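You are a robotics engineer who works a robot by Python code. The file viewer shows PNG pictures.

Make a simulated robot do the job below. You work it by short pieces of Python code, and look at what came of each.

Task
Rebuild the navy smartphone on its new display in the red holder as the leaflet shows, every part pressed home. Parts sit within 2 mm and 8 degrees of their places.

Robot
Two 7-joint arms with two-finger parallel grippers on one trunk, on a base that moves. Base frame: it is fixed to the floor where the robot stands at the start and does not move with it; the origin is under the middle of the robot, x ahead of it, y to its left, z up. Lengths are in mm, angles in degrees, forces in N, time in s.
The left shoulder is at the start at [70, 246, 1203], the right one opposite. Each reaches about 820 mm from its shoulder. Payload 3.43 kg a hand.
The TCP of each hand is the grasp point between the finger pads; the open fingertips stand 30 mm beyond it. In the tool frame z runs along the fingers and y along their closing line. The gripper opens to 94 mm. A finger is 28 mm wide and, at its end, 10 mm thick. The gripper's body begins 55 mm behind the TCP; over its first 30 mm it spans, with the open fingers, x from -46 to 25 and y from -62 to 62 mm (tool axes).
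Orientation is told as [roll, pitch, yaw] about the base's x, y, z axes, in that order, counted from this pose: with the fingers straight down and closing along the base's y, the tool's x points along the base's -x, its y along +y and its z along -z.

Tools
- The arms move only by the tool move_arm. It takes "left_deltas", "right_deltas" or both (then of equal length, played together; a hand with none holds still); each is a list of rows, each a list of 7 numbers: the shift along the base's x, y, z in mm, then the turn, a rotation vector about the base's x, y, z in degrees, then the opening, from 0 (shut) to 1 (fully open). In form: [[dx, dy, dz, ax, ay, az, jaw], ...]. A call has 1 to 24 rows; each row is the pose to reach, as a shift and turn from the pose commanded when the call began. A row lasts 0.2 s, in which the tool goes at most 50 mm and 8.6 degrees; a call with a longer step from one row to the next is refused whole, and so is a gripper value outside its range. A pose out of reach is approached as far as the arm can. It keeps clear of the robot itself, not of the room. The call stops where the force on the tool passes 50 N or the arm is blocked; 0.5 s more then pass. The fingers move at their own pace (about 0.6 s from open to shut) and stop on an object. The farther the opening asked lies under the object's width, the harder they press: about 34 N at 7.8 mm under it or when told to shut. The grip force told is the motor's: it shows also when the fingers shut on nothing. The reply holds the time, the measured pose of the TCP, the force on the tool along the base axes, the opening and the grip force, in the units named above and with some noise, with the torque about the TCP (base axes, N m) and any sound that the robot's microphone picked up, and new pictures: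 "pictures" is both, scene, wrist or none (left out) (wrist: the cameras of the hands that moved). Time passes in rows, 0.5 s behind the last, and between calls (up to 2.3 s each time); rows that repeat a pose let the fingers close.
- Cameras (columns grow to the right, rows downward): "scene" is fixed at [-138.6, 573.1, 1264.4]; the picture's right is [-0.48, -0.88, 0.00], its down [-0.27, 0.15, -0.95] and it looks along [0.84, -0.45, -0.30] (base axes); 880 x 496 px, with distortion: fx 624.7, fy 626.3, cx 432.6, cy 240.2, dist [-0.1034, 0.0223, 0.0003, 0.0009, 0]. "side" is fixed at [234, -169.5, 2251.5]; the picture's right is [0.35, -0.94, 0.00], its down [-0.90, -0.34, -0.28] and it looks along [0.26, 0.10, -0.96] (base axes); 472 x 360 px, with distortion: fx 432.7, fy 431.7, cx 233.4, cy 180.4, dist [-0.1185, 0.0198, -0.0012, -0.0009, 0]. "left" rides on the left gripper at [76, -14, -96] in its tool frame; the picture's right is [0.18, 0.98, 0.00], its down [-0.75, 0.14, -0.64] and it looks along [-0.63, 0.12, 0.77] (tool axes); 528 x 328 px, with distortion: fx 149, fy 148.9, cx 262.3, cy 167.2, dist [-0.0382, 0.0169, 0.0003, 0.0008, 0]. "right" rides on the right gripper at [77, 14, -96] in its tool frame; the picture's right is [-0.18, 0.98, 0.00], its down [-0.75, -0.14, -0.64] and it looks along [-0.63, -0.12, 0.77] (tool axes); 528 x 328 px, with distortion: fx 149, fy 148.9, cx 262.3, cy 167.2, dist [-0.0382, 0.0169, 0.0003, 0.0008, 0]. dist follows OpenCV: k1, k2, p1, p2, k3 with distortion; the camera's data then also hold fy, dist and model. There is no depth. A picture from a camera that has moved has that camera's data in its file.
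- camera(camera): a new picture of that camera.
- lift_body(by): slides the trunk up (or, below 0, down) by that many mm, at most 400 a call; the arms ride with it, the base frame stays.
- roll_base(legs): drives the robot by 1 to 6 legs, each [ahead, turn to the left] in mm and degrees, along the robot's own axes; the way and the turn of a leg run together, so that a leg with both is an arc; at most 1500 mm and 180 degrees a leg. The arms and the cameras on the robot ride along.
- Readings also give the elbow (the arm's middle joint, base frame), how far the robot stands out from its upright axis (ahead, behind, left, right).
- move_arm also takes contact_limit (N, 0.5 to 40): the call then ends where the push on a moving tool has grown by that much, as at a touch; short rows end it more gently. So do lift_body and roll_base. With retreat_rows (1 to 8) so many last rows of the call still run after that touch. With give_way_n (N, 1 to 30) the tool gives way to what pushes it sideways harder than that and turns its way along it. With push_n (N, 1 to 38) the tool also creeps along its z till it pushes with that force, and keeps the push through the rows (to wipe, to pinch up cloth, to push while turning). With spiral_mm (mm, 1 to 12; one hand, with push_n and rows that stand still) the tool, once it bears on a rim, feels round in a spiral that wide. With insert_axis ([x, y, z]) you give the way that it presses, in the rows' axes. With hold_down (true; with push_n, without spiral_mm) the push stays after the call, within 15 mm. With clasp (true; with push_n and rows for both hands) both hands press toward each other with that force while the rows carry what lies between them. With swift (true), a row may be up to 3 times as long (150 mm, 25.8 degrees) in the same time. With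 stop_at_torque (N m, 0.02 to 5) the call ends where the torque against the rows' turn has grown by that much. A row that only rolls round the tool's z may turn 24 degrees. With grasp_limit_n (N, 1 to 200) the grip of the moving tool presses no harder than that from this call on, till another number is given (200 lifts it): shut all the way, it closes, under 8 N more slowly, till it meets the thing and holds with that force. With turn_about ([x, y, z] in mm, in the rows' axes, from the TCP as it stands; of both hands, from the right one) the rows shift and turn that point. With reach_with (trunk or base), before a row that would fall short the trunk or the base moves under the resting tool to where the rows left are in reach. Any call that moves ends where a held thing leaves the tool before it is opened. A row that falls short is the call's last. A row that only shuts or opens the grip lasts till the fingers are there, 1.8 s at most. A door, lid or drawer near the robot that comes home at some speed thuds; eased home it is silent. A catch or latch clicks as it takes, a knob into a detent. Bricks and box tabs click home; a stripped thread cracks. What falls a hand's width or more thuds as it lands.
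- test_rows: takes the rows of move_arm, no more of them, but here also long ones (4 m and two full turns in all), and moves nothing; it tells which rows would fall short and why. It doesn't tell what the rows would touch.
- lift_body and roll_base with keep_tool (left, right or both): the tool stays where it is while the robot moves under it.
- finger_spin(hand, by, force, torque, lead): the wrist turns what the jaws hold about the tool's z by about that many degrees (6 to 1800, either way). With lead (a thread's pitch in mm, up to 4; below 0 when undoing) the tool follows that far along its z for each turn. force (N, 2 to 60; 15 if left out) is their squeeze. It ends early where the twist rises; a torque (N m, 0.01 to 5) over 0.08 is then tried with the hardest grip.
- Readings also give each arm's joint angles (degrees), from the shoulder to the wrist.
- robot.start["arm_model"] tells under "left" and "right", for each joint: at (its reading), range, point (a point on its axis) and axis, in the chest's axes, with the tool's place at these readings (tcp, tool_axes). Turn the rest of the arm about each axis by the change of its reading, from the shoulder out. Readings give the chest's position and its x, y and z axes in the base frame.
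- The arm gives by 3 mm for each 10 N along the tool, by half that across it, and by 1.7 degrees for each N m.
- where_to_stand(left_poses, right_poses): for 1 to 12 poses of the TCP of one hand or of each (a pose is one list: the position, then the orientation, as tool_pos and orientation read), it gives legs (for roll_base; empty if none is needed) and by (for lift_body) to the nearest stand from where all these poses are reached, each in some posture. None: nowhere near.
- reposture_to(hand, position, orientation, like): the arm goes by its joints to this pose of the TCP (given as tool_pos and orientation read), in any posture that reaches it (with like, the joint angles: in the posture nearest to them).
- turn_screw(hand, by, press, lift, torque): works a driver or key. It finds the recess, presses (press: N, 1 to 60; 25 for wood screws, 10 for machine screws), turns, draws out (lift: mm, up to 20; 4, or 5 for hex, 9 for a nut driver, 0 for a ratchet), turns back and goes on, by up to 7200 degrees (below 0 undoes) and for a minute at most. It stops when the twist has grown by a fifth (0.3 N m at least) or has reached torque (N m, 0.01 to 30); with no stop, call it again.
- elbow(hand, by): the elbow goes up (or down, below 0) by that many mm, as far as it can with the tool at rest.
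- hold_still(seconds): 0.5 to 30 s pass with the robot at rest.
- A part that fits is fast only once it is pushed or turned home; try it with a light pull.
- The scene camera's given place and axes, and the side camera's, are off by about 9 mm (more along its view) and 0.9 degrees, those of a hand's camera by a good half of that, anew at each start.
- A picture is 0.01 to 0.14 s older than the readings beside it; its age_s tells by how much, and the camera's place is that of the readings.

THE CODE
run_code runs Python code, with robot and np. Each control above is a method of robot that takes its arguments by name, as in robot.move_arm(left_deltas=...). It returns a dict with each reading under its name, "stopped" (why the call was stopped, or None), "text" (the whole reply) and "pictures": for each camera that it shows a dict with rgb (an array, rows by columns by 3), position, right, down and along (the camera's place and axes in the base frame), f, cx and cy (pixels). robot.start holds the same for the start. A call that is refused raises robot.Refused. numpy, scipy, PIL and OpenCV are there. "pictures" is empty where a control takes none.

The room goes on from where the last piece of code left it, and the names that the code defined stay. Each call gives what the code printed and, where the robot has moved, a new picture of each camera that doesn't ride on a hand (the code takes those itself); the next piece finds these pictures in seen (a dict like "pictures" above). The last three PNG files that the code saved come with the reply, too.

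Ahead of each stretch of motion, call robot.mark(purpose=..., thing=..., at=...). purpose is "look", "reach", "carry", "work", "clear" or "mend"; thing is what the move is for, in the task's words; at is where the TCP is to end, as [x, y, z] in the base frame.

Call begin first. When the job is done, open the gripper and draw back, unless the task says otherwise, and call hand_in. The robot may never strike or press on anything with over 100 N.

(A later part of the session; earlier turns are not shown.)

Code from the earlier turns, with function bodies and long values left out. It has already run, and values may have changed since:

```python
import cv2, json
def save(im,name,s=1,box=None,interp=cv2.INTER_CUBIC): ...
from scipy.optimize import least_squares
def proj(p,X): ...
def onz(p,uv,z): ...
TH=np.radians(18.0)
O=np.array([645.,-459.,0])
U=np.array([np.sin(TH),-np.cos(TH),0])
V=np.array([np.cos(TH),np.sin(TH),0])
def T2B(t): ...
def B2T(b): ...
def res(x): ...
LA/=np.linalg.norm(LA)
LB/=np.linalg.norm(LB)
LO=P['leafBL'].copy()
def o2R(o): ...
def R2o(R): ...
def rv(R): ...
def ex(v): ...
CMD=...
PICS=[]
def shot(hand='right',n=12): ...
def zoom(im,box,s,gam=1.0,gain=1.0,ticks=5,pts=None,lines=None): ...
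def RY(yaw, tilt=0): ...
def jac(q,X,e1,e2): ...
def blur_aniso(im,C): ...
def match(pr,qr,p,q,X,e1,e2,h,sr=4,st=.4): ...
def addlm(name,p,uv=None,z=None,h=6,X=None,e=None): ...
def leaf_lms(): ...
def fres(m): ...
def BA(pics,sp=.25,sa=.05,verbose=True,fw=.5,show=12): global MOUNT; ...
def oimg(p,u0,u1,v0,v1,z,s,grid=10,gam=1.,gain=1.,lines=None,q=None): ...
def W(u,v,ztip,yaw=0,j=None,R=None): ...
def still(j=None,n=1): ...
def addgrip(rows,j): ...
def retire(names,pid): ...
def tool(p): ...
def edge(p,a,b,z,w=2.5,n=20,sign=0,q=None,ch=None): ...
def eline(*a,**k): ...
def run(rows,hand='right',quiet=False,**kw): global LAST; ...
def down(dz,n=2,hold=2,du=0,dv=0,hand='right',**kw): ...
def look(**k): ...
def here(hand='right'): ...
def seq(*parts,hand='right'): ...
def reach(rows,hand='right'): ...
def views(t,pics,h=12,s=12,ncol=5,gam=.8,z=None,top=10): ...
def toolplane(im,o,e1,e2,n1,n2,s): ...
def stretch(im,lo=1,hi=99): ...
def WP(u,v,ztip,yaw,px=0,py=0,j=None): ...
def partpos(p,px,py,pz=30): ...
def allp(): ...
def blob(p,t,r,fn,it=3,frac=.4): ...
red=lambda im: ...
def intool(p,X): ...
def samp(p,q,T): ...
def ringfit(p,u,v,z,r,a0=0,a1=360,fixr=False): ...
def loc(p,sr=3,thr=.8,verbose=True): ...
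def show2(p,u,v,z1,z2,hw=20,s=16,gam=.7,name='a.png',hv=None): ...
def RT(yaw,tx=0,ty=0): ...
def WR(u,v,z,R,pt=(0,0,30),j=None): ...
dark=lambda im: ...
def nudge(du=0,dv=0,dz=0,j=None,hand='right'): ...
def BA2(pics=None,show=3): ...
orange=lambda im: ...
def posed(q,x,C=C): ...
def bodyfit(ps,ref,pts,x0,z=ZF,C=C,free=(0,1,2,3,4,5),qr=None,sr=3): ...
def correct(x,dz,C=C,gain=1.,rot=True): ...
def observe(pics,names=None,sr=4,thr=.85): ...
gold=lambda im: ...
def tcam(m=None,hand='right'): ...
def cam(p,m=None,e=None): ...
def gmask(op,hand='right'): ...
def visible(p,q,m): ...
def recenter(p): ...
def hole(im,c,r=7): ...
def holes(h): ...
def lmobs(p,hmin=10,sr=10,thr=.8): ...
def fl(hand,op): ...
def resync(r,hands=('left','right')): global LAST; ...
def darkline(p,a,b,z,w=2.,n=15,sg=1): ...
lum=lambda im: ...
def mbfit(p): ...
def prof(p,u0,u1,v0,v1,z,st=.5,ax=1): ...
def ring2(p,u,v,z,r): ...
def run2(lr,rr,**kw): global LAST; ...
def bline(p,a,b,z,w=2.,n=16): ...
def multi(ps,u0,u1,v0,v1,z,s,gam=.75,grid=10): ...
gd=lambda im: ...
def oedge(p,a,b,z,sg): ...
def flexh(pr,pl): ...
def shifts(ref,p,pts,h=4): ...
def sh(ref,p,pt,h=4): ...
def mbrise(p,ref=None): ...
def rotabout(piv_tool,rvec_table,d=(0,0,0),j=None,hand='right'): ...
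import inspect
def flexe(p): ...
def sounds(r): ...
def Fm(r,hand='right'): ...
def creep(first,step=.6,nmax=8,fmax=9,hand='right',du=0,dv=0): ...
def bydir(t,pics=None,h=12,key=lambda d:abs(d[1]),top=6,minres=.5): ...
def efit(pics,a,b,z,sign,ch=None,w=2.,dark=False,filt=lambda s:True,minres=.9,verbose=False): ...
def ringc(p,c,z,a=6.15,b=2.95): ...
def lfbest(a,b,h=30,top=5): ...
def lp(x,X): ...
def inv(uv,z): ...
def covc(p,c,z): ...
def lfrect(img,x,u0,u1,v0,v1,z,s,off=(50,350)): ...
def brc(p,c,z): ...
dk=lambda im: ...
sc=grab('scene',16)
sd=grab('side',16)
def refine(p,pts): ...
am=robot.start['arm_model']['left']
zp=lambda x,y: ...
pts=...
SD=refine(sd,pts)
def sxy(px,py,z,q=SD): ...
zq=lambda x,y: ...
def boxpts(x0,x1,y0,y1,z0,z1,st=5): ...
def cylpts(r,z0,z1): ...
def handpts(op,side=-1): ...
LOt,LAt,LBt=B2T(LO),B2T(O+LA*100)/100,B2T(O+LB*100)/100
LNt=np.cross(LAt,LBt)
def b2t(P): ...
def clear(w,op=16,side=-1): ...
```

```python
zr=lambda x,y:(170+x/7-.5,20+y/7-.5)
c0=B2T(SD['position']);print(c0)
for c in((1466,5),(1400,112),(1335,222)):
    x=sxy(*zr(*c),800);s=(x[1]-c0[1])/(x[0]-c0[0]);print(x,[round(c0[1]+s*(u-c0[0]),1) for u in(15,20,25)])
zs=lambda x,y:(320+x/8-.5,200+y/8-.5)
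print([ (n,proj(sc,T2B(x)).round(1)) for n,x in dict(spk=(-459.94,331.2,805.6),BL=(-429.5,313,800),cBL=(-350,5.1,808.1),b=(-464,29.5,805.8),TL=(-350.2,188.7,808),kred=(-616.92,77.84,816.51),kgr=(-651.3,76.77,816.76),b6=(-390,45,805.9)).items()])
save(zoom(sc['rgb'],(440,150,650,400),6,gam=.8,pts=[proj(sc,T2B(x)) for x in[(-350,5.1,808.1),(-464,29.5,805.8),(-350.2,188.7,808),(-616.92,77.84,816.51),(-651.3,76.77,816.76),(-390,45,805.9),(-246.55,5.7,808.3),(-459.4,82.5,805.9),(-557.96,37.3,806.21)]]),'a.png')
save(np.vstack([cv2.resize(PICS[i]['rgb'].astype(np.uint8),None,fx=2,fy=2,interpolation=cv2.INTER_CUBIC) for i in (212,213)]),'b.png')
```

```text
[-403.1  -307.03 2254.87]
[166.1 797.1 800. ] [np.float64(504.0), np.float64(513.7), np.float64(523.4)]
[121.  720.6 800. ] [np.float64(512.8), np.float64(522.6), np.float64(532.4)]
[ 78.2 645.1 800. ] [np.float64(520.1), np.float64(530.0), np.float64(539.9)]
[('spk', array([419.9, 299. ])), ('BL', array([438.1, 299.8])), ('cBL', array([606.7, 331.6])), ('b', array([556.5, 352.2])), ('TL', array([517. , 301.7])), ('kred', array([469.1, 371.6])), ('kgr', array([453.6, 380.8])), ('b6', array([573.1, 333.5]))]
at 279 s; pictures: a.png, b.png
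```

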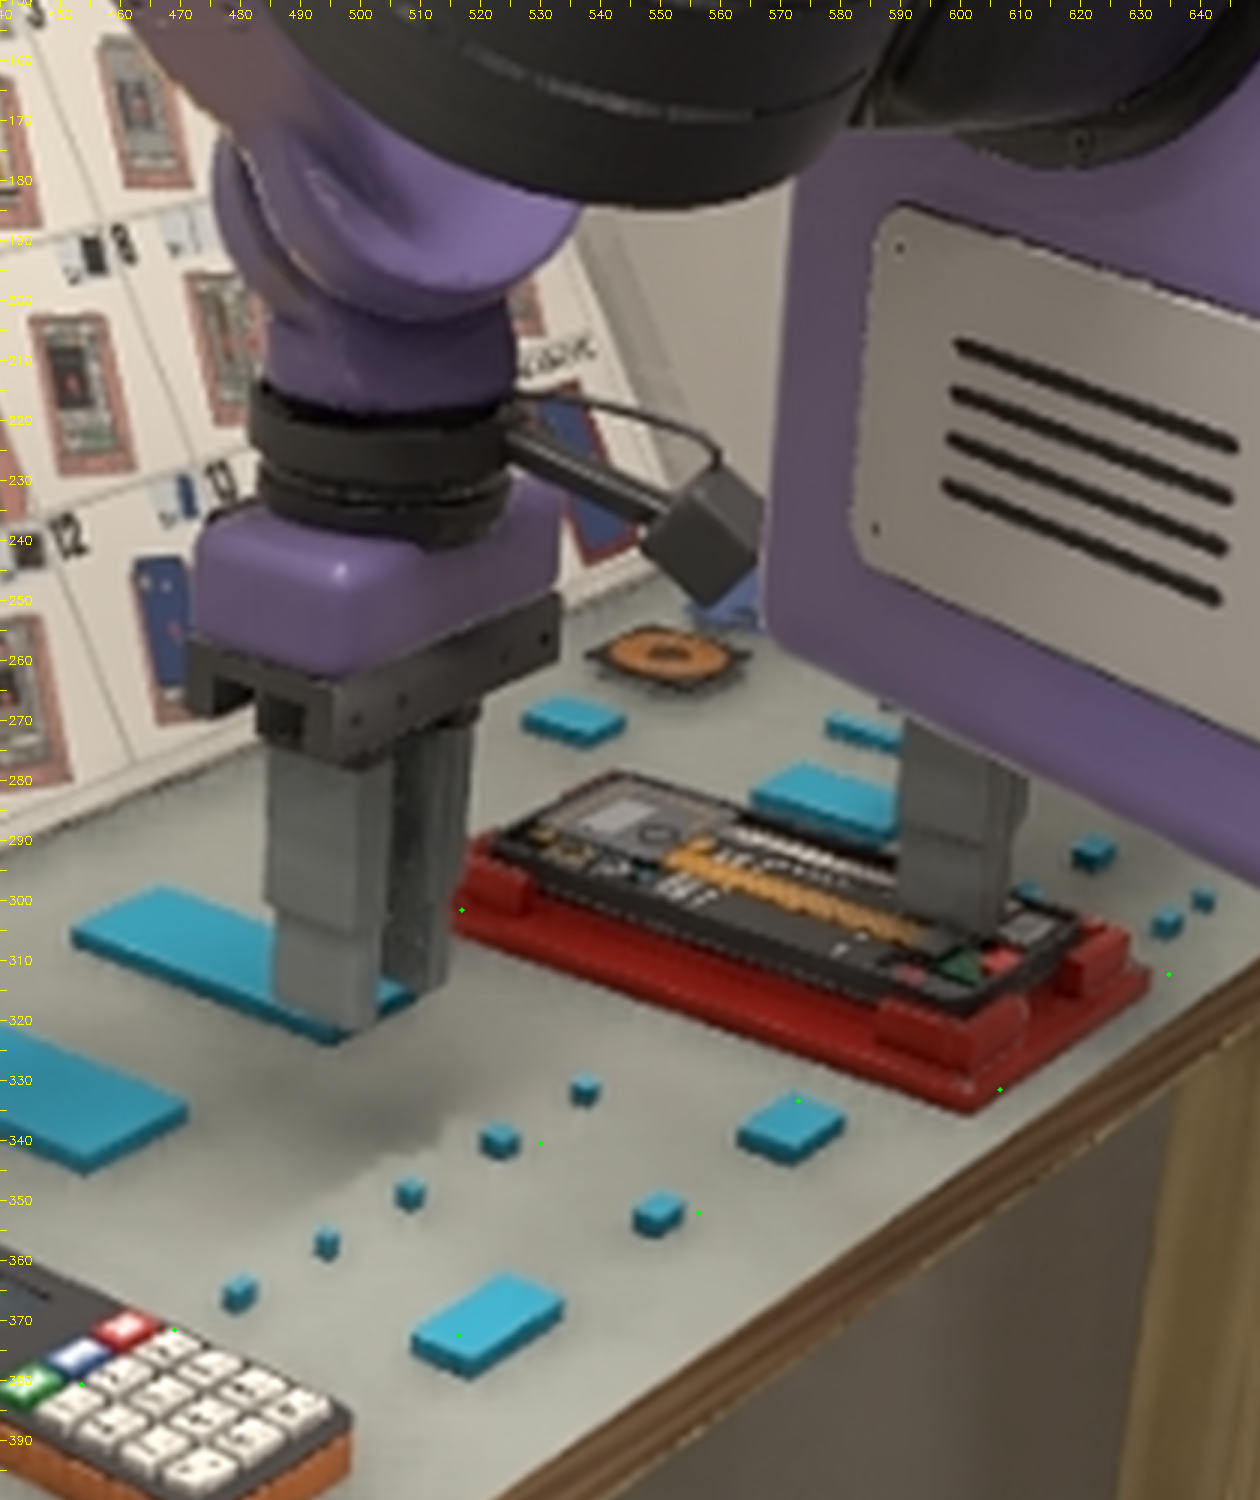

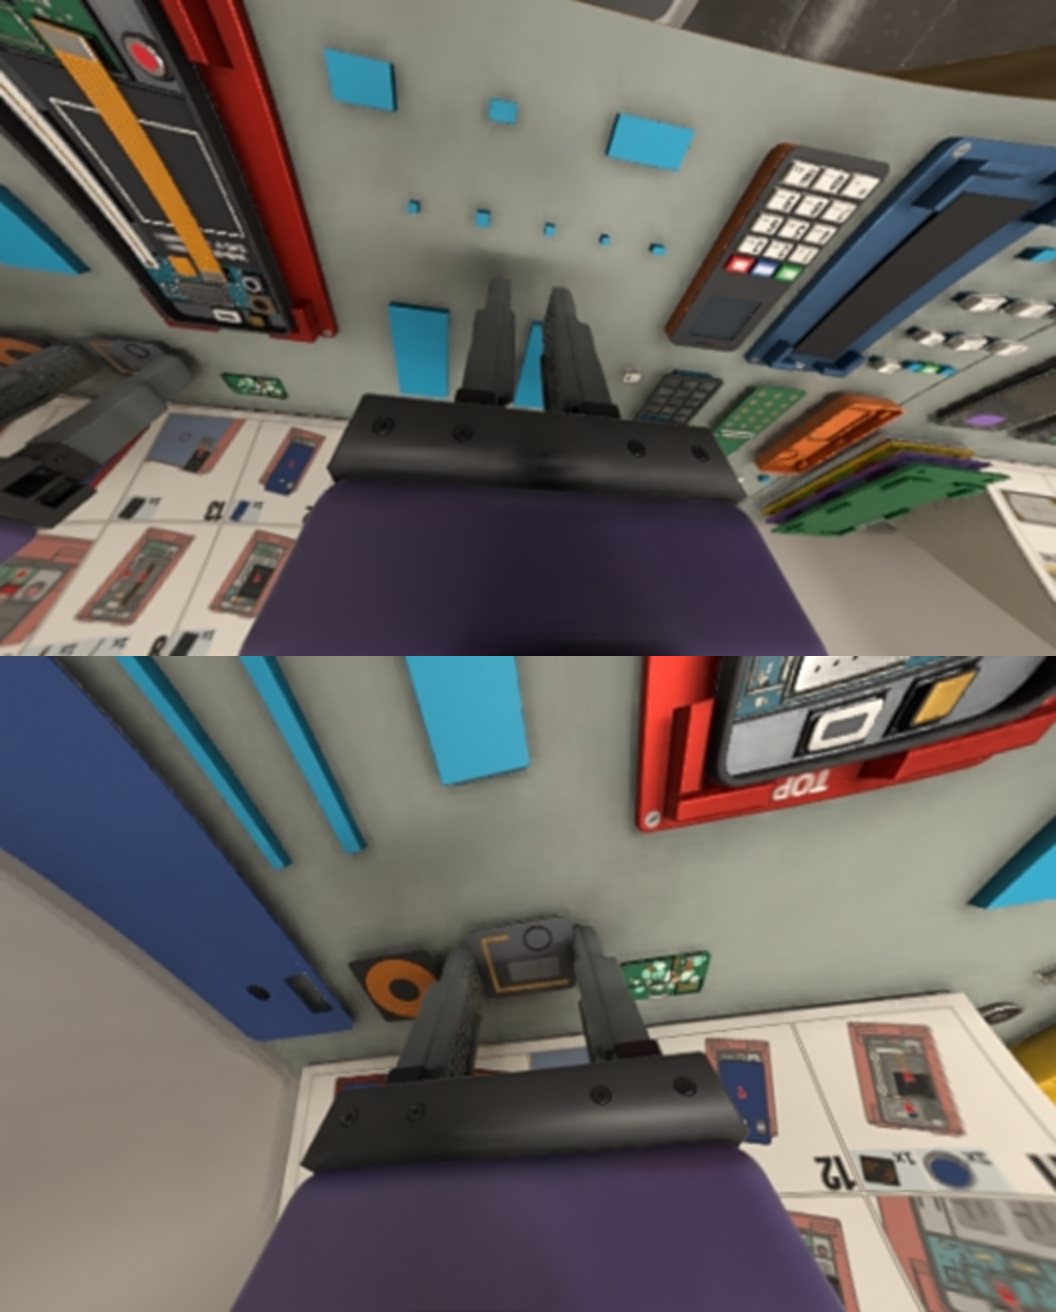

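```python
zt=lambda x,y:(440+x/6-.5,150+y/6-.5)
pts=[((-350,5.1,808.1),zt(968,1079)),((-464,29.5,805.8),zt(659,1205)),((-390,45,805.9),zt(791,1120)),((-459.4,82.5,805.9),zt(499,1133)),((-420.14,83.99,805.9),zt(585,1083)),((-616.92,77.84,816.51),zt(128,1327)),((-651.3,76.77,816.76),zt(22,1383)),((-120,251.3,808.3),zt(668,655)),((-459.94,331.2,805.6),zs(717,768)),((-325,38,820.8),zt(908,973)),((-297.3,140.9,825),zt(655,833))]
SC=refine(sc,pts)
tp,tR=tool(PICS[238])
def boxl(x0,x1,y0,y1,z0,z1,q,tp,tR):
    c=lambda x,y,z:proj(q,tp+tR@[x,y,z]);L=[]
    for z in(z0,z1): L.append(np.array([c(x0,y0,z),c(x1,y0,z),c(x1,y1,z),c(x0,y1,z),c(x0,y0,z)]))
    for x in(x0,x1):
        for y in(y0,y1): L.append(np.array([c(x,y,z0),c(x,y,z1)]))
    return L
L=boxl(-24,24,-48,48,-78,-55,SC,tp,tR)+boxl(-14,14,-20,20,0,30,SC,tp,tR)+boxl(-46,-24,-20,20,-105,-78,SC,tp,tR)
t=np.linspace(0,6.3,40);L+=[np.array([proj(SC,tp+tR@[r*np.cos(a),r*np.sin(a),z]) for a in t]) for r,z in((32,-130),(48,-190))]
save(zoom(sc['rgb'],(440,150,600,340),7,gam=.8,lines=L),'a.png')
L=boxl(-24,24,-48,48,-78,-55,SD,tp,tR)+boxl(-46,-24,-20,20,-105,-78,SD,tp,tR)+[np.array([proj(SD,tp+tR@[r*np.cos(a),r*np.sin(a),z]) for a in t]) for r,z in((48,-190),)]
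save(zoom(sd['rgb'],(170,120,250,200),12,gam=.8,lines=L),'b.png')
print('tray h',[B2T(onz(SC,np.array(zs(*c)),z)).round(1) for c,z in(((385,957),800),((385,880),822),((660,770),822),((660,845),800),((362,645),822))])
print('table edge',[B2T(onz(SC,np.array(zs(*c)),800)).round(1) for c in((0,662),(340,555),(600,455))],'band top',[B2T(onz(SC,np.array(zs(*c)),800)).round(1) for c in((0,615),(340,495))])
print('base plate',[B2T(onz(SC,np.array(zs(*c)),802)).round(1) for c in((358,552),(885,765),(620,478))])
```

```text
[ 18.4  -17.85  -8.49  -0.05   0.5   -0.42] [[ 0.2  0.2 -4.7 -0.1 -1.  -1.3  0.3 -0.5  1.2  0.6  0.2]
 [ 0.   0.1 -4.9  0.1 -0.  -0.1  0.1 -0.  -0.   0.   0.1]]
tray h [array([-572.5,  321. ,  800. ]), array([-578.2,  313.6,  822. ]), array([-497.9,  313.8,  822. ]), array([-491.7,  320.5,  800. ]), array([-494.8,  416.6,  822. ])]
table edge [array([-527.7,  513.8,  800. ]), array([-422. ,  509.8,  800. ]), array([-322.9,  517. ,  800. ])] band top [array([-508.7,  538.9,  800. ]), array([-392.6,  543.9,  800. ])]
base plate [array([-420.8,  504.1,  802. ]), array([-427.6,  312.1,  802. ]), array([-335.6,  495.9,  802. ])]
at 279 s; pictures: a.png, b.png
```

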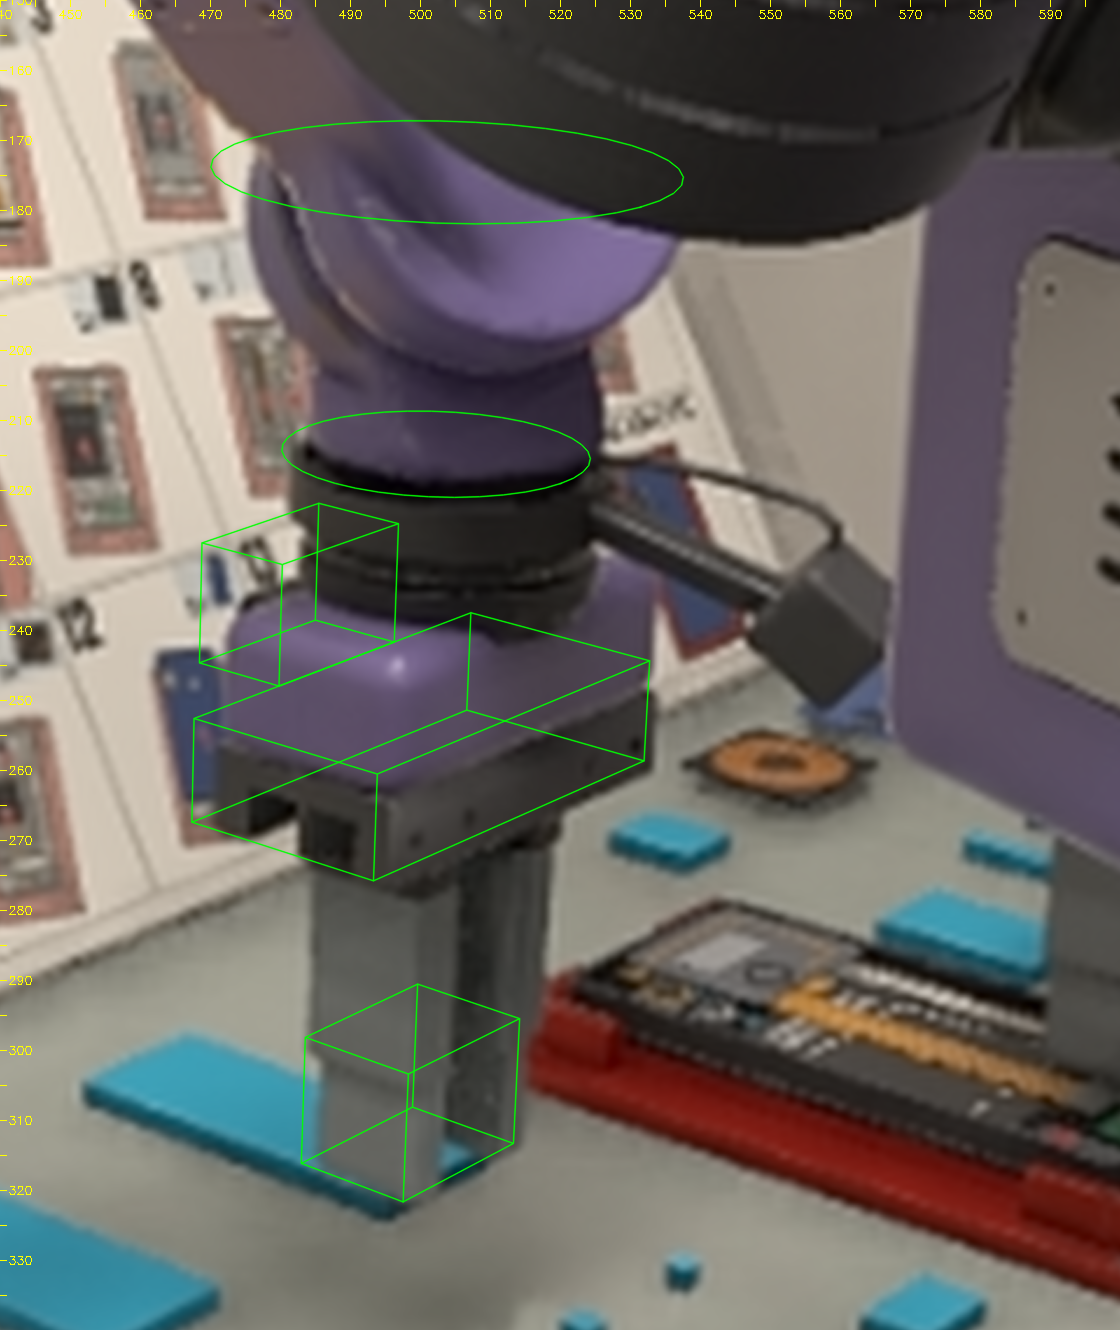

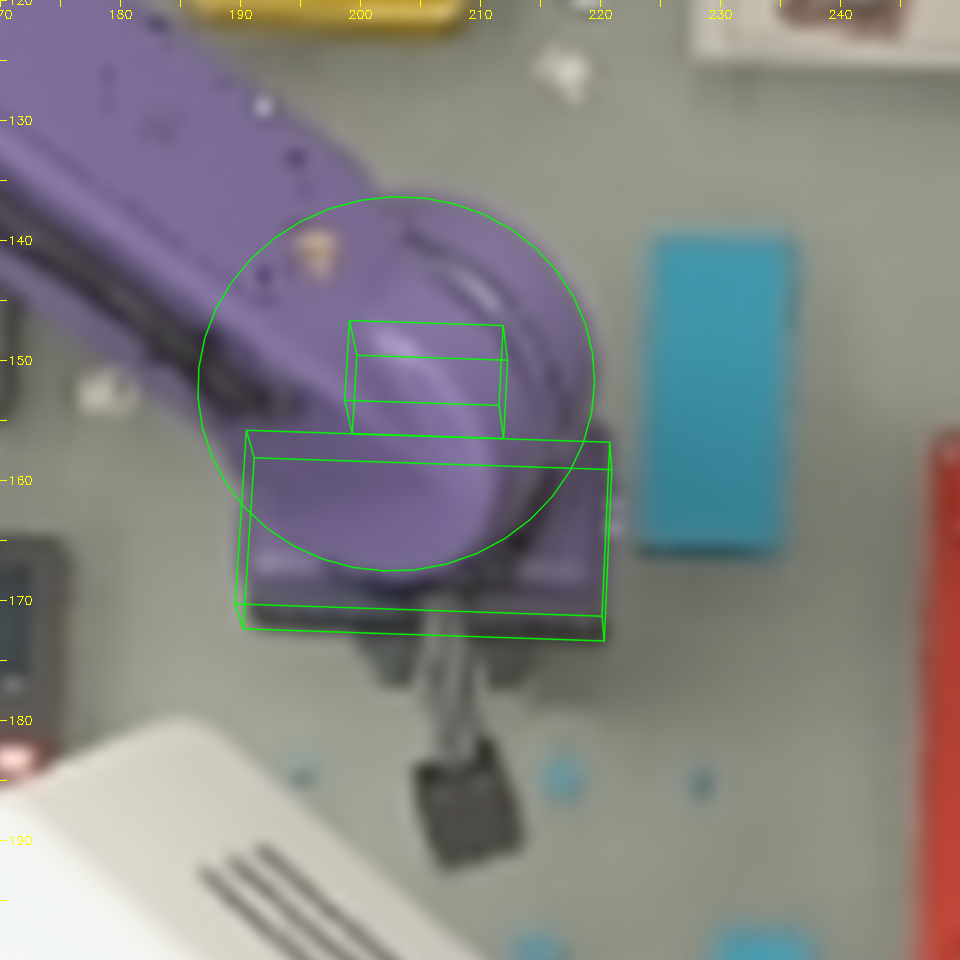

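```python
def handpts(op,side=-1):
    sph=np.random.default_rng(0).normal(size=(900,3));sph=sph/np.linalg.norm(sph,axis=1)[:,None]*52+[0,0,-190];hy=max(48,op/2+15)
    return dict(fing=np.vstack([boxpts(-14,14,-op/2-10,op/2+10,8,30,2),boxpts(-16,16,-op/2-17,op/2+17,-55,8,3)]),
      body=np.vstack([boxpts(-26,26,-hy,hy,-78,-55),boxpts(-26,26,-48,48,-108,-78)]),bulge=boxpts(-46,-24,-27,27,-108,-72),wrist=np.vstack([cylpts(34,-190,-108),sph]),
      cam=boxpts(62,100,side*14-18,side*14+18,-125,-85))
WALL=510
def clear(w,op=16,side=-1):
    out={}
    for n,P in handpts(op,side).items():
        T=b2t(w[0]+P@w[1].T);d=T-LOt;a,b,c=d@LAt,d@LBt,d@LNt
        dl=np.sqrt(np.maximum(0,np.maximum(-1-a,a-425))**2+np.maximum(0,np.maximum(-12-b,b-325))**2+np.maximum(0,np.maximum(-c-4,c))**2).min()
        dt=np.sqrt(np.maximum(0,np.maximum(-585-T[:,0],T[:,0]+492))**2+np.maximum(0,np.maximum(305-T[:,1],T[:,1]-424))**2+np.maximum(0,T[:,2]-823)**2).min()
        out[n]=(dl,WALL-T[:,1].max(),dt,20-T[:,0].max())
    return {k:(round(min(v[i] for v in out.values())),min(out,key=lambda n:out[n][i])) for i,k in enumerate(('leaflet','wall','tray','rwall'))}
for yaw in(-45,-55,-65,-75):
    for lean in(10,13,16,20):
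        R=RT(yaw,lean,0);w=WR(-473.3,446.2,800.8,R,(8,0,30),16)
        wr=B2T(w[0]+R@[0,0,-190]);print(yaw,lean,clear(w),'wrist',wr.round(0),'reach %.0f'%np.linalg.norm(wr-[-742,-115,1203]))
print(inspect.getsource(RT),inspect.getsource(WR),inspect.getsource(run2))
```

```text
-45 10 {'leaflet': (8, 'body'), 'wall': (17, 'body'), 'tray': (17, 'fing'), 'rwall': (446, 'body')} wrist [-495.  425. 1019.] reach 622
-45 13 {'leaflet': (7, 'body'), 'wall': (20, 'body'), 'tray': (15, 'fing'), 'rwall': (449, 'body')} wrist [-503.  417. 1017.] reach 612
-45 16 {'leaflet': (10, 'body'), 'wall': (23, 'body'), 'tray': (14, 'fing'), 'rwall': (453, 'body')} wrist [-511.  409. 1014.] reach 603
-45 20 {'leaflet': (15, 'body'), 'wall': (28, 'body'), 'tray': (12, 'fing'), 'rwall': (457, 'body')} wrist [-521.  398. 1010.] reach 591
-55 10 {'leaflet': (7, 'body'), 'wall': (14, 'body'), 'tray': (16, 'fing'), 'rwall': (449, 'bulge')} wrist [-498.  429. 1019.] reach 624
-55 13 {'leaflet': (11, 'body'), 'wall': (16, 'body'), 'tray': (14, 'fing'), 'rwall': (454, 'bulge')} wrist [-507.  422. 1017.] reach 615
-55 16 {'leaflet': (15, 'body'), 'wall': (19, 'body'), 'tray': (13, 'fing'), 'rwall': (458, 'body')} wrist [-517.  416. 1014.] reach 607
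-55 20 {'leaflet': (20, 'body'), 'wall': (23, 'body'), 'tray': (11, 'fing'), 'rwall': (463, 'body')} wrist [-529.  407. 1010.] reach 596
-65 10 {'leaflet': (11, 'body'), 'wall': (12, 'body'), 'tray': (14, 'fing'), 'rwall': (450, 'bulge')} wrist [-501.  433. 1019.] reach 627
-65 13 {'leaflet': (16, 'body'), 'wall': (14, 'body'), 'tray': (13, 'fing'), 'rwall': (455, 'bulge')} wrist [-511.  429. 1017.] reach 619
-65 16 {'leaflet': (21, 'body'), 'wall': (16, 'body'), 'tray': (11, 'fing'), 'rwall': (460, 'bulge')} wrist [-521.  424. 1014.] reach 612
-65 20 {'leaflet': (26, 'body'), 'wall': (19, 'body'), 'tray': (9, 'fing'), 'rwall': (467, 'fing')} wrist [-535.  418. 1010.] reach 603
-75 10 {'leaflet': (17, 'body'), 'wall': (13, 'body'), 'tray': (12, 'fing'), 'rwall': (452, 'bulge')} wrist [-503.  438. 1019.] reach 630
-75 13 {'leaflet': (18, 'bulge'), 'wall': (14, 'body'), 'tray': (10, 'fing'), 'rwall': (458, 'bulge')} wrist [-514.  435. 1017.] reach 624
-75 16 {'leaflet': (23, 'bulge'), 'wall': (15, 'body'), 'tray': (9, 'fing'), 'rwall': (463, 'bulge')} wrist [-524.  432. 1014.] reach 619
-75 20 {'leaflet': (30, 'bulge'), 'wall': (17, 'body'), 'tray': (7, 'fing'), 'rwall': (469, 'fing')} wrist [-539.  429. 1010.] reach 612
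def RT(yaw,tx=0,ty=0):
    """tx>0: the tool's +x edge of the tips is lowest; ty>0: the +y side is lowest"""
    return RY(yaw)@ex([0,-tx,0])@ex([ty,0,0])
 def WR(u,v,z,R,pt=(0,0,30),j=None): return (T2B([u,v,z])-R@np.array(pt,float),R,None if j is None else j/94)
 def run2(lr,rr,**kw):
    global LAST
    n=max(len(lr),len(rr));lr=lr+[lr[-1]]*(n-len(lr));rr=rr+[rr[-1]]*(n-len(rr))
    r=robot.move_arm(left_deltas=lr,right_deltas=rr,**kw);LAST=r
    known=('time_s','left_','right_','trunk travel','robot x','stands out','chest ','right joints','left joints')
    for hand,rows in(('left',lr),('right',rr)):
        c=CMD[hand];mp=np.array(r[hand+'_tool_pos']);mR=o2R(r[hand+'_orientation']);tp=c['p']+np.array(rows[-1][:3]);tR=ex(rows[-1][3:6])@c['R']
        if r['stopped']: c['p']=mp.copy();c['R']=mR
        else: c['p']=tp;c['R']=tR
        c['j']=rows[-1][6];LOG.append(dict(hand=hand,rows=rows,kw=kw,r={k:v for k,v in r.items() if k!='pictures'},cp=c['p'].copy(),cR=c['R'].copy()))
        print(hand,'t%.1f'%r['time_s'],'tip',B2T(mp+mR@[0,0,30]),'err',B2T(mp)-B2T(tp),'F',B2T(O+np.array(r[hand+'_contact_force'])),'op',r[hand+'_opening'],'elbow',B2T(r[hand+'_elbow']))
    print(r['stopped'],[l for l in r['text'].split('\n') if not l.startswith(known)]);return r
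at 279 s; pictures: none, as the robot has not moved
```

```python
robot.mark(purpose='reach',thing='charging coil',at=[float(x) for x in W(-120.3,251.3,805.3,0.3)[0]])
rows=seq(([nudge(0,0,11)],dict(n=1)),([W(-255,85,842,0.1,15),W(-130,237,834,0.1,51),W(-120.4,251.2,822,0.1,51)],dict(n=8)),([W(-120.4,251.2,810.8,0.1,51)],dict(n=1)))
if reach(rows):
    r=run(rows,'right')
    retire(['coilc'],238)
    pr=look();pl=loc(shot('left'),sr=3)
    print(B2T(r['right_elbow']))
    save(multi([pr],-160,-70,215,290,808,10,gam=.7),'a.png')
    save(multi([pl],-345,-255,10,180,824.3,6),'b.png')
    save(multi([pr],-85,15,160,290,807.5,7,gam=.7),'c.png')
```

```text
10 every row is in reach
t281.7 tip [-120.43  250.68  810.5 ] err [-0.03 -0.52 -0.3 ] rot [0.  0.  0.2] F [-0.12 -0.38  0.2 ] Tq [0.   0.01 0.  ] op 51.1 gf 0.0 stop None []
pic 239 n 13 tip [-120.27  252.39  809.96] vs cmd [ 0.17  1.21 -0.84] yaw 0.33 res 0.05
pic 240 n 40 tip [-490.09  109.28  848.41] vs cmd [-0.33 -0.77 -1.59] yaw -0.01 res 0.07
[-149.36  -24.76 1220.3 ]
at 282 s; pictures: scene, side, a.png, b.png, c.png
```

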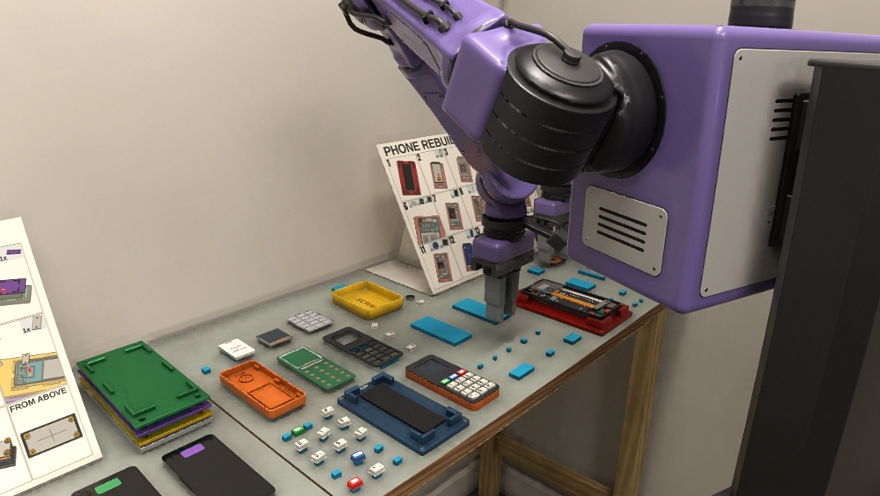

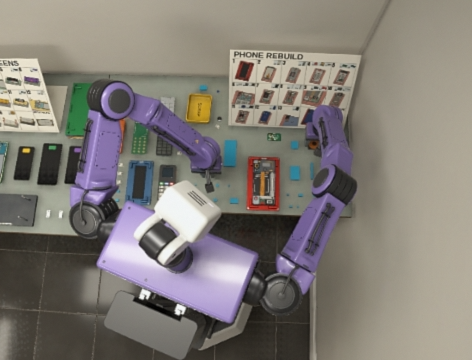

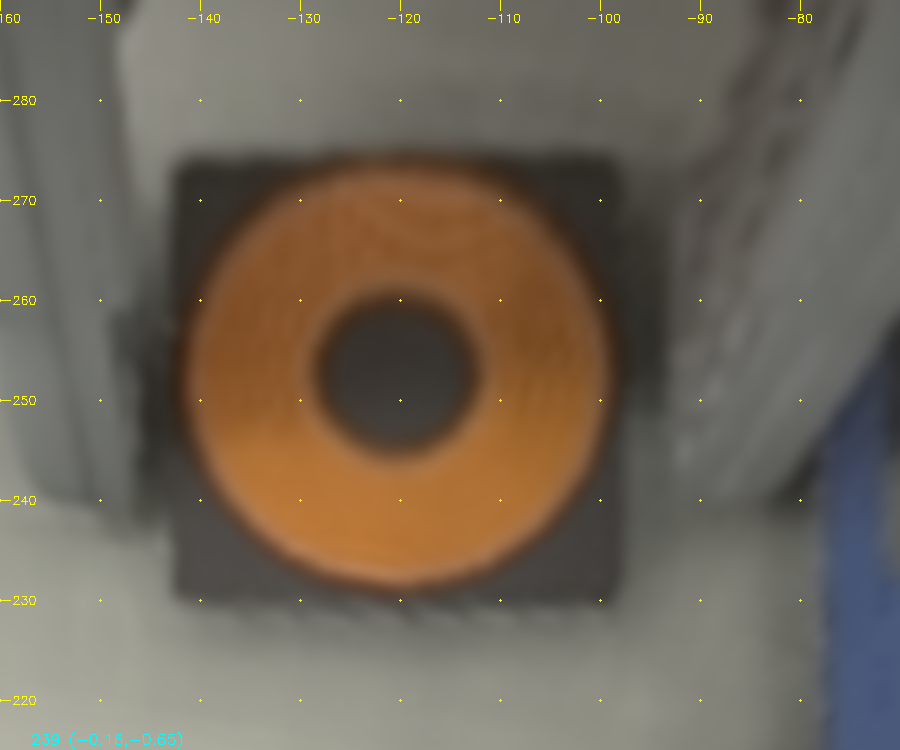

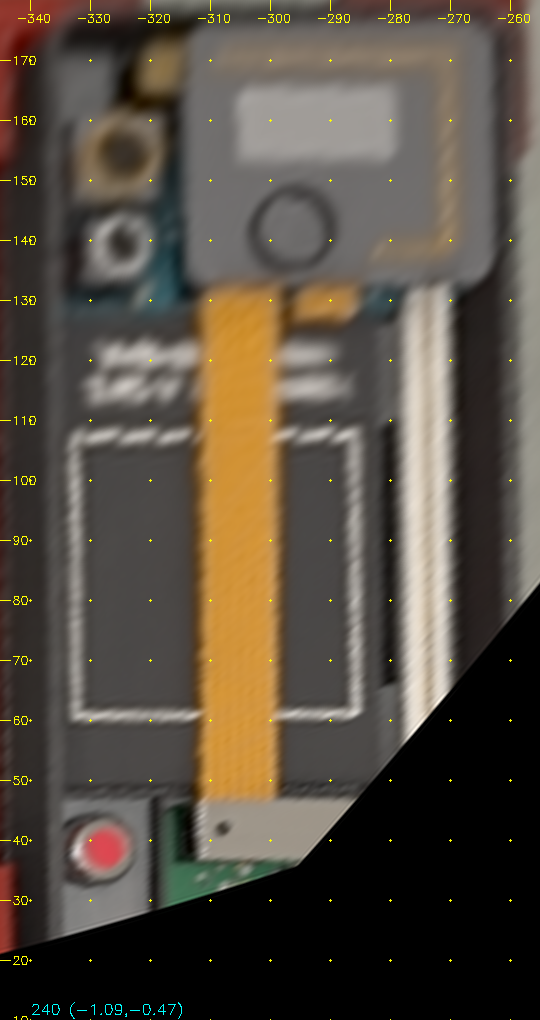

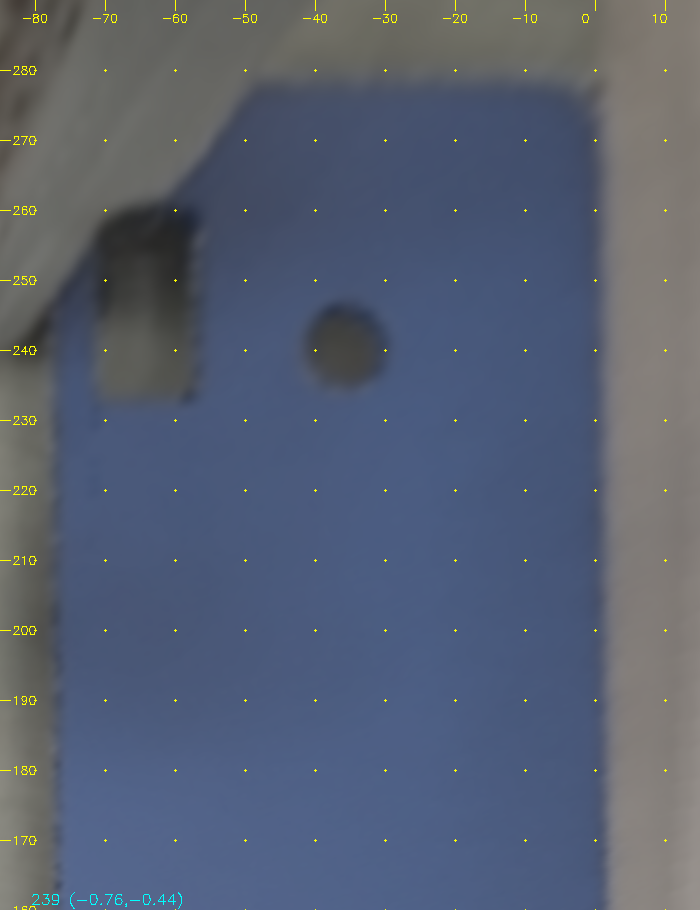

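```python
rows=seq(([nudge(-.1,0,-5.2,48.5)],dict(n=2)),('grip',39))
r=run(rows,'right',grasp_limit_n=10)
pr=look()
def coilc(p,c,z):
    u,v=c;ob=np.array([1,0,-1.]);P=[]
    for a in np.linspace(0,2*np.pi,24,endpoint=False):
        n=np.array([np.cos(a),np.sin(a)]);t=np.array([-n[1],n[0]]);m=np.array(c[:2])+8.6*n
        e=edge(p,m-.3*t,m+.3*t,z,w=2.5,n=2,sign=1,ch=ob)
        if len(e): P.append(e.mean(0))
    P=np.array(P);s=least_squares(lambda x:np.linalg.norm(P-x[:2],axis=1)-x[2],[u,v,8.6],loss='soft_l1',f_scale=.1);return np.r_[s.x[:2],z].round(2),round(s.x[2],2)
for p in (PICS[2],PICS[125],PICS[239],pr): print(p['id'],coilc(p,(-120.2,251.8),808.2))
print([eline(pr,a,b,807.8,w=2.) for a,b in(((-102,229.5),(-108,229.5)),((-133,229.5),(-139,229.5)),((-101,274.4),(-106,274.4)),((-135,274.4),(-140,274.4)))])
save(multi([pr],-160,-70,215,290,808,10,gam=.7),'a.png')
```

```text
t283.2 tip [-122.1   250.12  806.4 ] err [-1.6  -1.13  0.8 ] rot [ 0.03 -0.09  0.3 ] F [-0.34 -0.41  0.3 ] Tq [-0.03  0.03  0.  ] op 45.4 gf 9.1 stop None []
pic 241 n 12 tip [-121.21  252.28  805.23] vs cmd [-0.69  1.07 -0.37] yaw 0.30 res 0.06
2 (array([-120.05,  251.11,  808.2 ]), np.float64(8.49))
125 (array([-119.97,  251.44,  808.2 ]), np.float64(8.04))
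239 (array([-120.33,  252.29,  808.2 ]), np.float64(8.2))
241 (array([-121.02,  251.69,  808.2 ]), np.float64(8.26))
[(array([-105.  ,  228.61]), np.float64(-0.68), np.float64(0.13)), (array([-136.  ,  228.39]), np.float64(6.05), np.float64(0.38)), (array([-103.5 ,  274.36]), np.float64(-2.82), np.float64(0.02)), (array([-137.5 ,  274.23]), np.float64(-5.3), np.float64(0.02))]
at 283 s; pictures: scene, side, a.png
```

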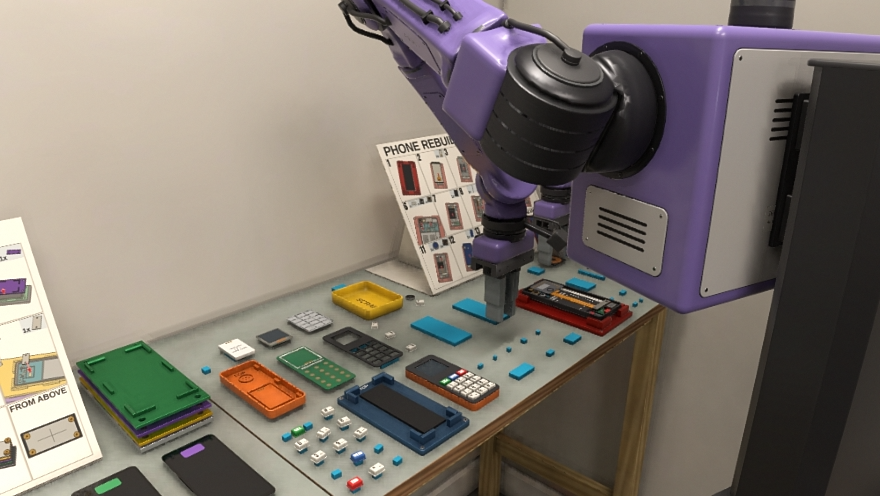

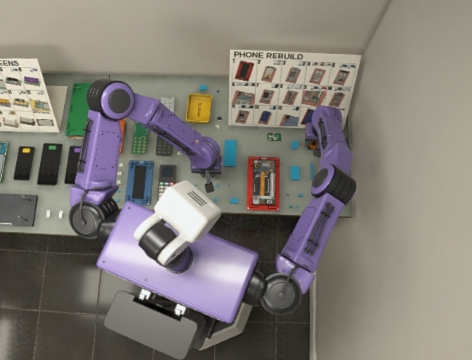

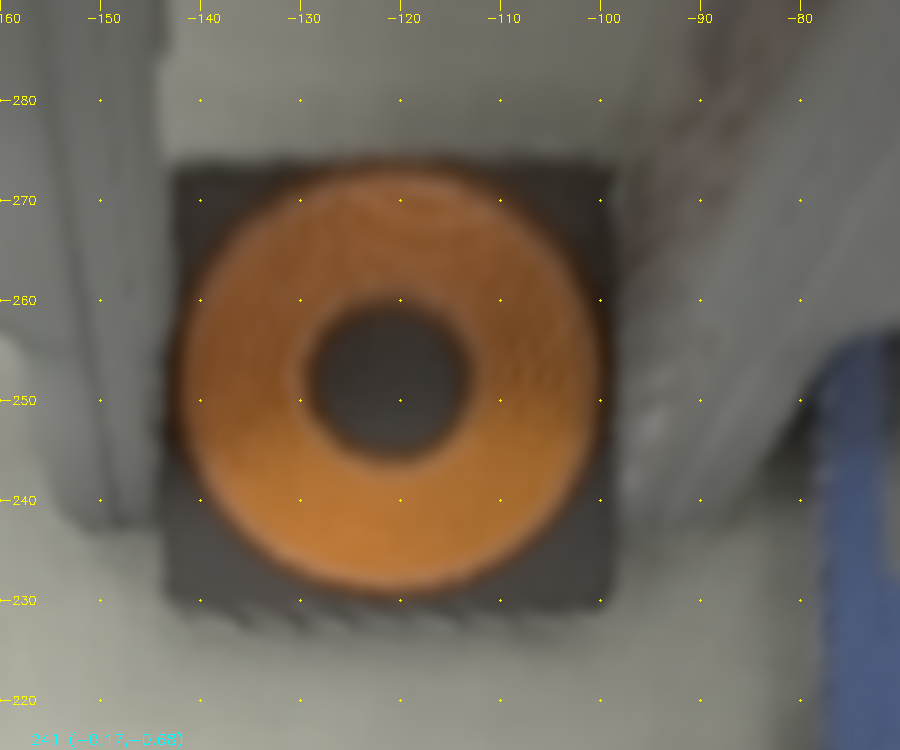

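```python
cc=intool(pr,T2B([-121.02,251.69,808.2]));print(cc)
RD=RT(-58,16,0);PD=(10.4,0,30)
wps=[WR(-505,200,868,RT(-22,6,0),PD,19),WR(-508,330,862,RT(-52,15,0),PD,18),WR(-496,418,850,RD,PD,18),WR(-480,440,838,RD,PD,18)]
rows=seq((wps,dict(n=12)),([WR(-476,444,826,RD,PD,18)],dict(n=1)),hand='left')
c=CMD['left']
for q in rows:
    w=(c['p']+q[:3],ex(q[3:6])@c['R']);print(B2T(w[0]+w[1]@PD).round(0),clear(w,18))
reach(rows,'left')
rows2=seq((wps,dict(n=12)),([WR(-473.3,446.2,801,RD,PD,18)],dict(n=1)),hand='left');reach(rows2,'left')
```

```text
[ 0.59 -0.18 27.03]
[-492.  110.  852.] {'leaflet': (196, 'fing'), 'wall': (344, 'bulge'), 'tray': (171, 'fing'), 'rwall': (462, 'body')}
[-496.  130.  855.] {'leaflet': (184, 'fing'), 'wall': (328, 'bulge'), 'tray': (150, 'fing'), 'rwall': (466, 'body')}
[-499.  149.  858.] {'leaflet': (169, 'fing'), 'wall': (313, 'bulge'), 'tray': (131, 'fing'), 'rwall': (472, 'body')}
[-502.  169.  862.] {'leaflet': (154, 'fing'), 'wall': (297, 'body'), 'tray': (115, 'fing'), 'rwall': (481, 'body')}
[-504.  188.  866.] {'leaflet': (141, 'fing'), 'wall': (278, 'body'), 'tray': (101, 'fing'), 'rwall': (492, 'body')}
[-505.  220.  867.] {'leaflet': (119, 'fing'), 'wall': (246, 'body'), 'tray': (79, 'fing'), 'rwall': (497, 'fing')}
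[-507.  273.  865.] {'leaflet': (82, 'fing'), 'wall': (191, 'body'), 'tray': (42, 'fing'), 'rwall': (502, 'fing')}
[-508.  325.  862.] {'leaflet': (57, 'fing'), 'wall': (131, 'wrist'), 'tray': (37, 'fing'), 'rwall': (507, 'fing')}
[-504.  358.  858.] {'leaflet': (50, 'fing'), 'wall': (104, 'body'), 'tray': (33, 'fing'), 'rwall': (500, 'fing')}
[-500.  388.  854.] {'leaflet': (43, 'fing'), 'wall': (75, 'body'), 'tray': (29, 'fing'), 'rwall': (492, 'fing')}
[-496.  417.  850.] {'leaflet': (27, 'bulge'), 'wall': (46, 'body'), 'tray': (26, 'fing'), 'rwall': (480, 'bulge')}
[-480.  440.  838.] {'leaflet': (13, 'body'), 'wall': (23, 'body'), 'tray': (21, 'fing'), 'rwall': (464, 'bulge')}
[-476.  444.  826.] {'leaflet': (12, 'body'), 'wall': (19, 'body'), 'tray': (20, 'fing'), 'rwall': (460, 'bulge')}
13 every row is in reach
13 every row is in reach
at 283 s; pictures: scene, side
```

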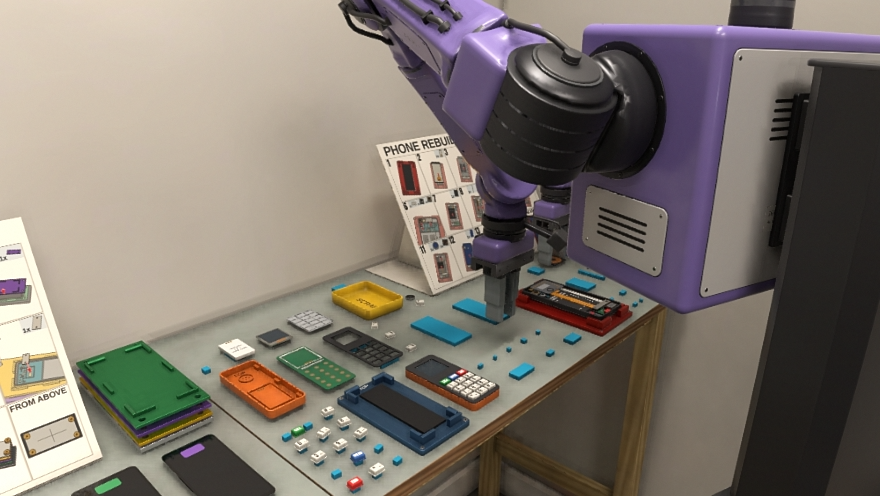

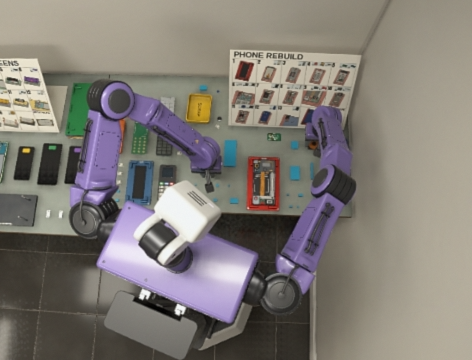

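```python
robot.mark(purpose='reach',thing='fingerprint sensor disc',at=[float(x) for x in WR(-473.3,446.2,801,RD,PD,18)[0]])
wps=[WR(-505,270,866,RT(-36,10,0),PD,19),WR(-502,395,853,RD,PD,18),WR(-486,436,838,RD,PD,18)]
rows=seq((wps,dict(n=11)),hand='left')
c=CMD['left']
print([min(v[0] for v in clear((c['p']+q[:3],ex(q[3:6])@c['R']),18).values()) for q in rows])
if reach(rows,'left'):
    r=run(rows,'left')
    print(B2T(r['left_elbow']),r['chest position'])
    pl=loc(shot('left'),sr=4)
    save(cv2.resize(pl['rgb'].astype(np.uint8),None,fx=2.5,fy=2.5,interpolation=cv2.INTER_CUBIC),'a.png')
    save(multi([pl],-520,-420,400,500,802,8,gam=.7),'b.png')
```

```text
[169, 143, 120, 98, 79, 64, 52, 39, 33, 23, 16]
11 every row is in reach
Traceback (most recent call last):
  File "code243", line 7, in <module>
    r=run(rows,'left')
  File "code23", line 4, in run
    r=robot.move_arm(**{hand+'_deltas':rows},**kw);c=CMD[hand];LAST=r
Refused: row 2 steps farther than a row can; nothing moved
at 283 s; pictures: scene, side
```

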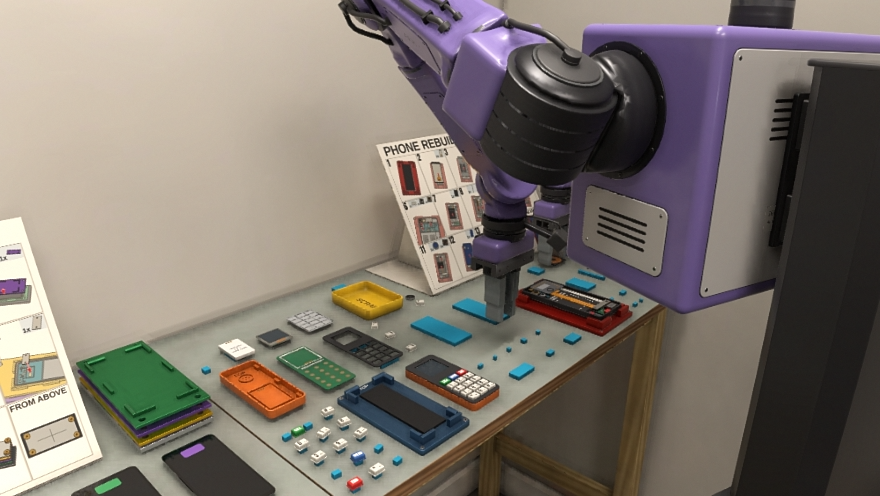

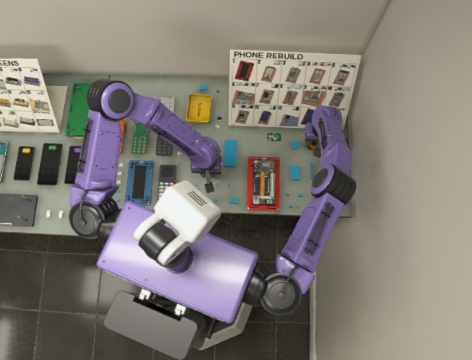

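```python
def steps(rows):
    q=np.array([[0]*7]+rows);return [(round(np.linalg.norm(q[i+1,:3]-q[i,:3])),round(np.linalg.norm(rv(ex(q[i+1,3:6])@ex(q[i,3:6]).T)),1)) for i in range(len(rows))]
print(steps(rows),R2o(CMD['left']['R']),R2o(RD),np.degrees(TH))
rows=seq((wps,dict(n=14)),hand='left');print(steps(rows))
```

```text
[(12, np.float64(6.1)), (22, np.float64(11.1)), (22, np.float64(11.1)), (22, np.float64(11.1)), (22, np.float64(11.1)), (22, np.float64(11.1)), (22, np.float64(11.1)), (36, np.float64(3.8)), (62, np.float64(10.0)), (61, np.float64(7.0)), (28, np.float64(0.0))] [ -0. -16.  58.] [-11.56 -27.9    4.36] 18.0
[(9, np.float64(4.7)), (17, np.float64(8.5)), (17, np.float64(8.5)), (17, np.float64(8.5)), (17, np.float64(8.5)), (17, np.float64(8.5)), (17, np.float64(8.5)), (17, np.float64(8.5)), (17, np.float64(8.5)), (23, np.float64(5.3)), (48, np.float64(7.7)), (48, np.float64(7.7)), (47, np.float64(3.7)), (21, np.float64(0.0))]
at 283 s; pictures: none, as the robot has not moved
```

```python
import types,dis
mine='pr pl a b c d e h i k o p r t x X L RD PD SC SD WALL cc bc tc cs ls one rg RP RQ PP P11 XL Rt Rot so ps ps2 sel im rows rows2 wps pts kp Xk uk lp inv sc sd tp tR am zp zq zr zs zt c0 s q w R wr yaw lean dk an n u v z uv sg f out out2 v0 v1 loc_pts PT4 steps clear refine sxy boxl b2t boxpts cylpts handpts LOt LAt LBt LNt efit bydir ringc capc covc brc coilc creep Fm sounds flexe lfrect lfbest'.split()
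def gl(code):
    g={i.argval for i in dis.get_instructions(code) if i.opname in('LOAD_GLOBAL','LOAD_NAME')}
    for k in code.co_consts:
        if isinstance(k,types.CodeType): g|=gl(k)
    return g
for n_,f_ in list(globals().items()):
    if isinstance(f_,types.FunctionType) and f_.__globals__ is globals() and n_ not in mine and n_!='gl':
        u_=gl(f_.__code__)&set(mine)
        if u_: print(n_,u_)
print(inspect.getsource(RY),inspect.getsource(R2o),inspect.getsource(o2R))
```

```text
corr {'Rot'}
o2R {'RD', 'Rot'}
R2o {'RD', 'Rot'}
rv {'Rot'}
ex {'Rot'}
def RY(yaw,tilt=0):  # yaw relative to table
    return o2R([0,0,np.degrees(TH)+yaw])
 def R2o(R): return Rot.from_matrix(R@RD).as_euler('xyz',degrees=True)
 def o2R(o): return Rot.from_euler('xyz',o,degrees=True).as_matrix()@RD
at 283 s; pictures: none, as the robot has not moved
```

```python
RD=np.diag([-1.,1.,-1.])
RDISC=RT(-58,16,0);print(R2o(CMD['left']['R']),R2o(CMD['right']['R']),R2o(RDISC),here('left'))
wps=[WR(-505,270,866,RT(-36,10,0),PD,19),WR(-502,395,853,RDISC,PD,18),WR(-486,436,838,RDISC,PD,18)]
rows=seq((wps,dict(n=11)),hand='left');st_=steps(rows);print(st_)
c=CMD['left'];cl=[min(v[0] for v in clear((c['p']+q[:3],ex(q[3:6])@c['R']),18).values()) for q in rows];print(cl)
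if min(cl)>=12 and reach(rows,'left') and abs(R2o(c['R'])[2]-18)<1:
    r=run(rows,'left')
    print(B2T(r['left_elbow']),r['chest position'])
    pl=loc(shot('left'),sr=4)
    save(cv2.resize(pl['rgb'].astype(np.uint8),None,fx=2.5,fy=2.5,interpolation=cv2.INTER_CUBIC),'a.png')
    save(multi([pl],-520,-420,400,500,802,8,gam=.7),'b.png')
```

```text
[ 0.  0. 18.] [ 0.   0.  18.1] [  0. -16. -40.] [-490.  110.  850.]
[(17, np.float64(3.8)), (30, np.float64(6.8)), (30, np.float64(6.8)), (30, np.float64(6.8)), (30, np.float64(6.8)), (31, np.float64(6.8)), (37, np.float64(6.8)), (37, np.float64(6.8)), (37, np.float64(6.8)), (37, np.float64(1.6)), (17, np.float64(0.0))]
[165, 134, 104, 76, 55, 46, 38, 34, 30, 20, 16]
11 every row is in reach
t285.9 tip [-478.4   440.35  839.51] err [-1.16 -0.78 -1.4 ] rot [-0.56  0.08 -0.34] F [-0.29  0.09 -0.6 ] Tq [ 0.03 -0.04  0.01] op 19.0 gf 0.1 stop None []
[-734.86  173.47 1184.7 ] [227.3, -30.1, 1202.7]
pic 242 n 1 tip [-478.97  439.87  839.25] vs cmd [-1.72 -1.23 -1.66] yaw -58.23 res -1.00
at 286 s; pictures: scene, side, a.png, b.png
```

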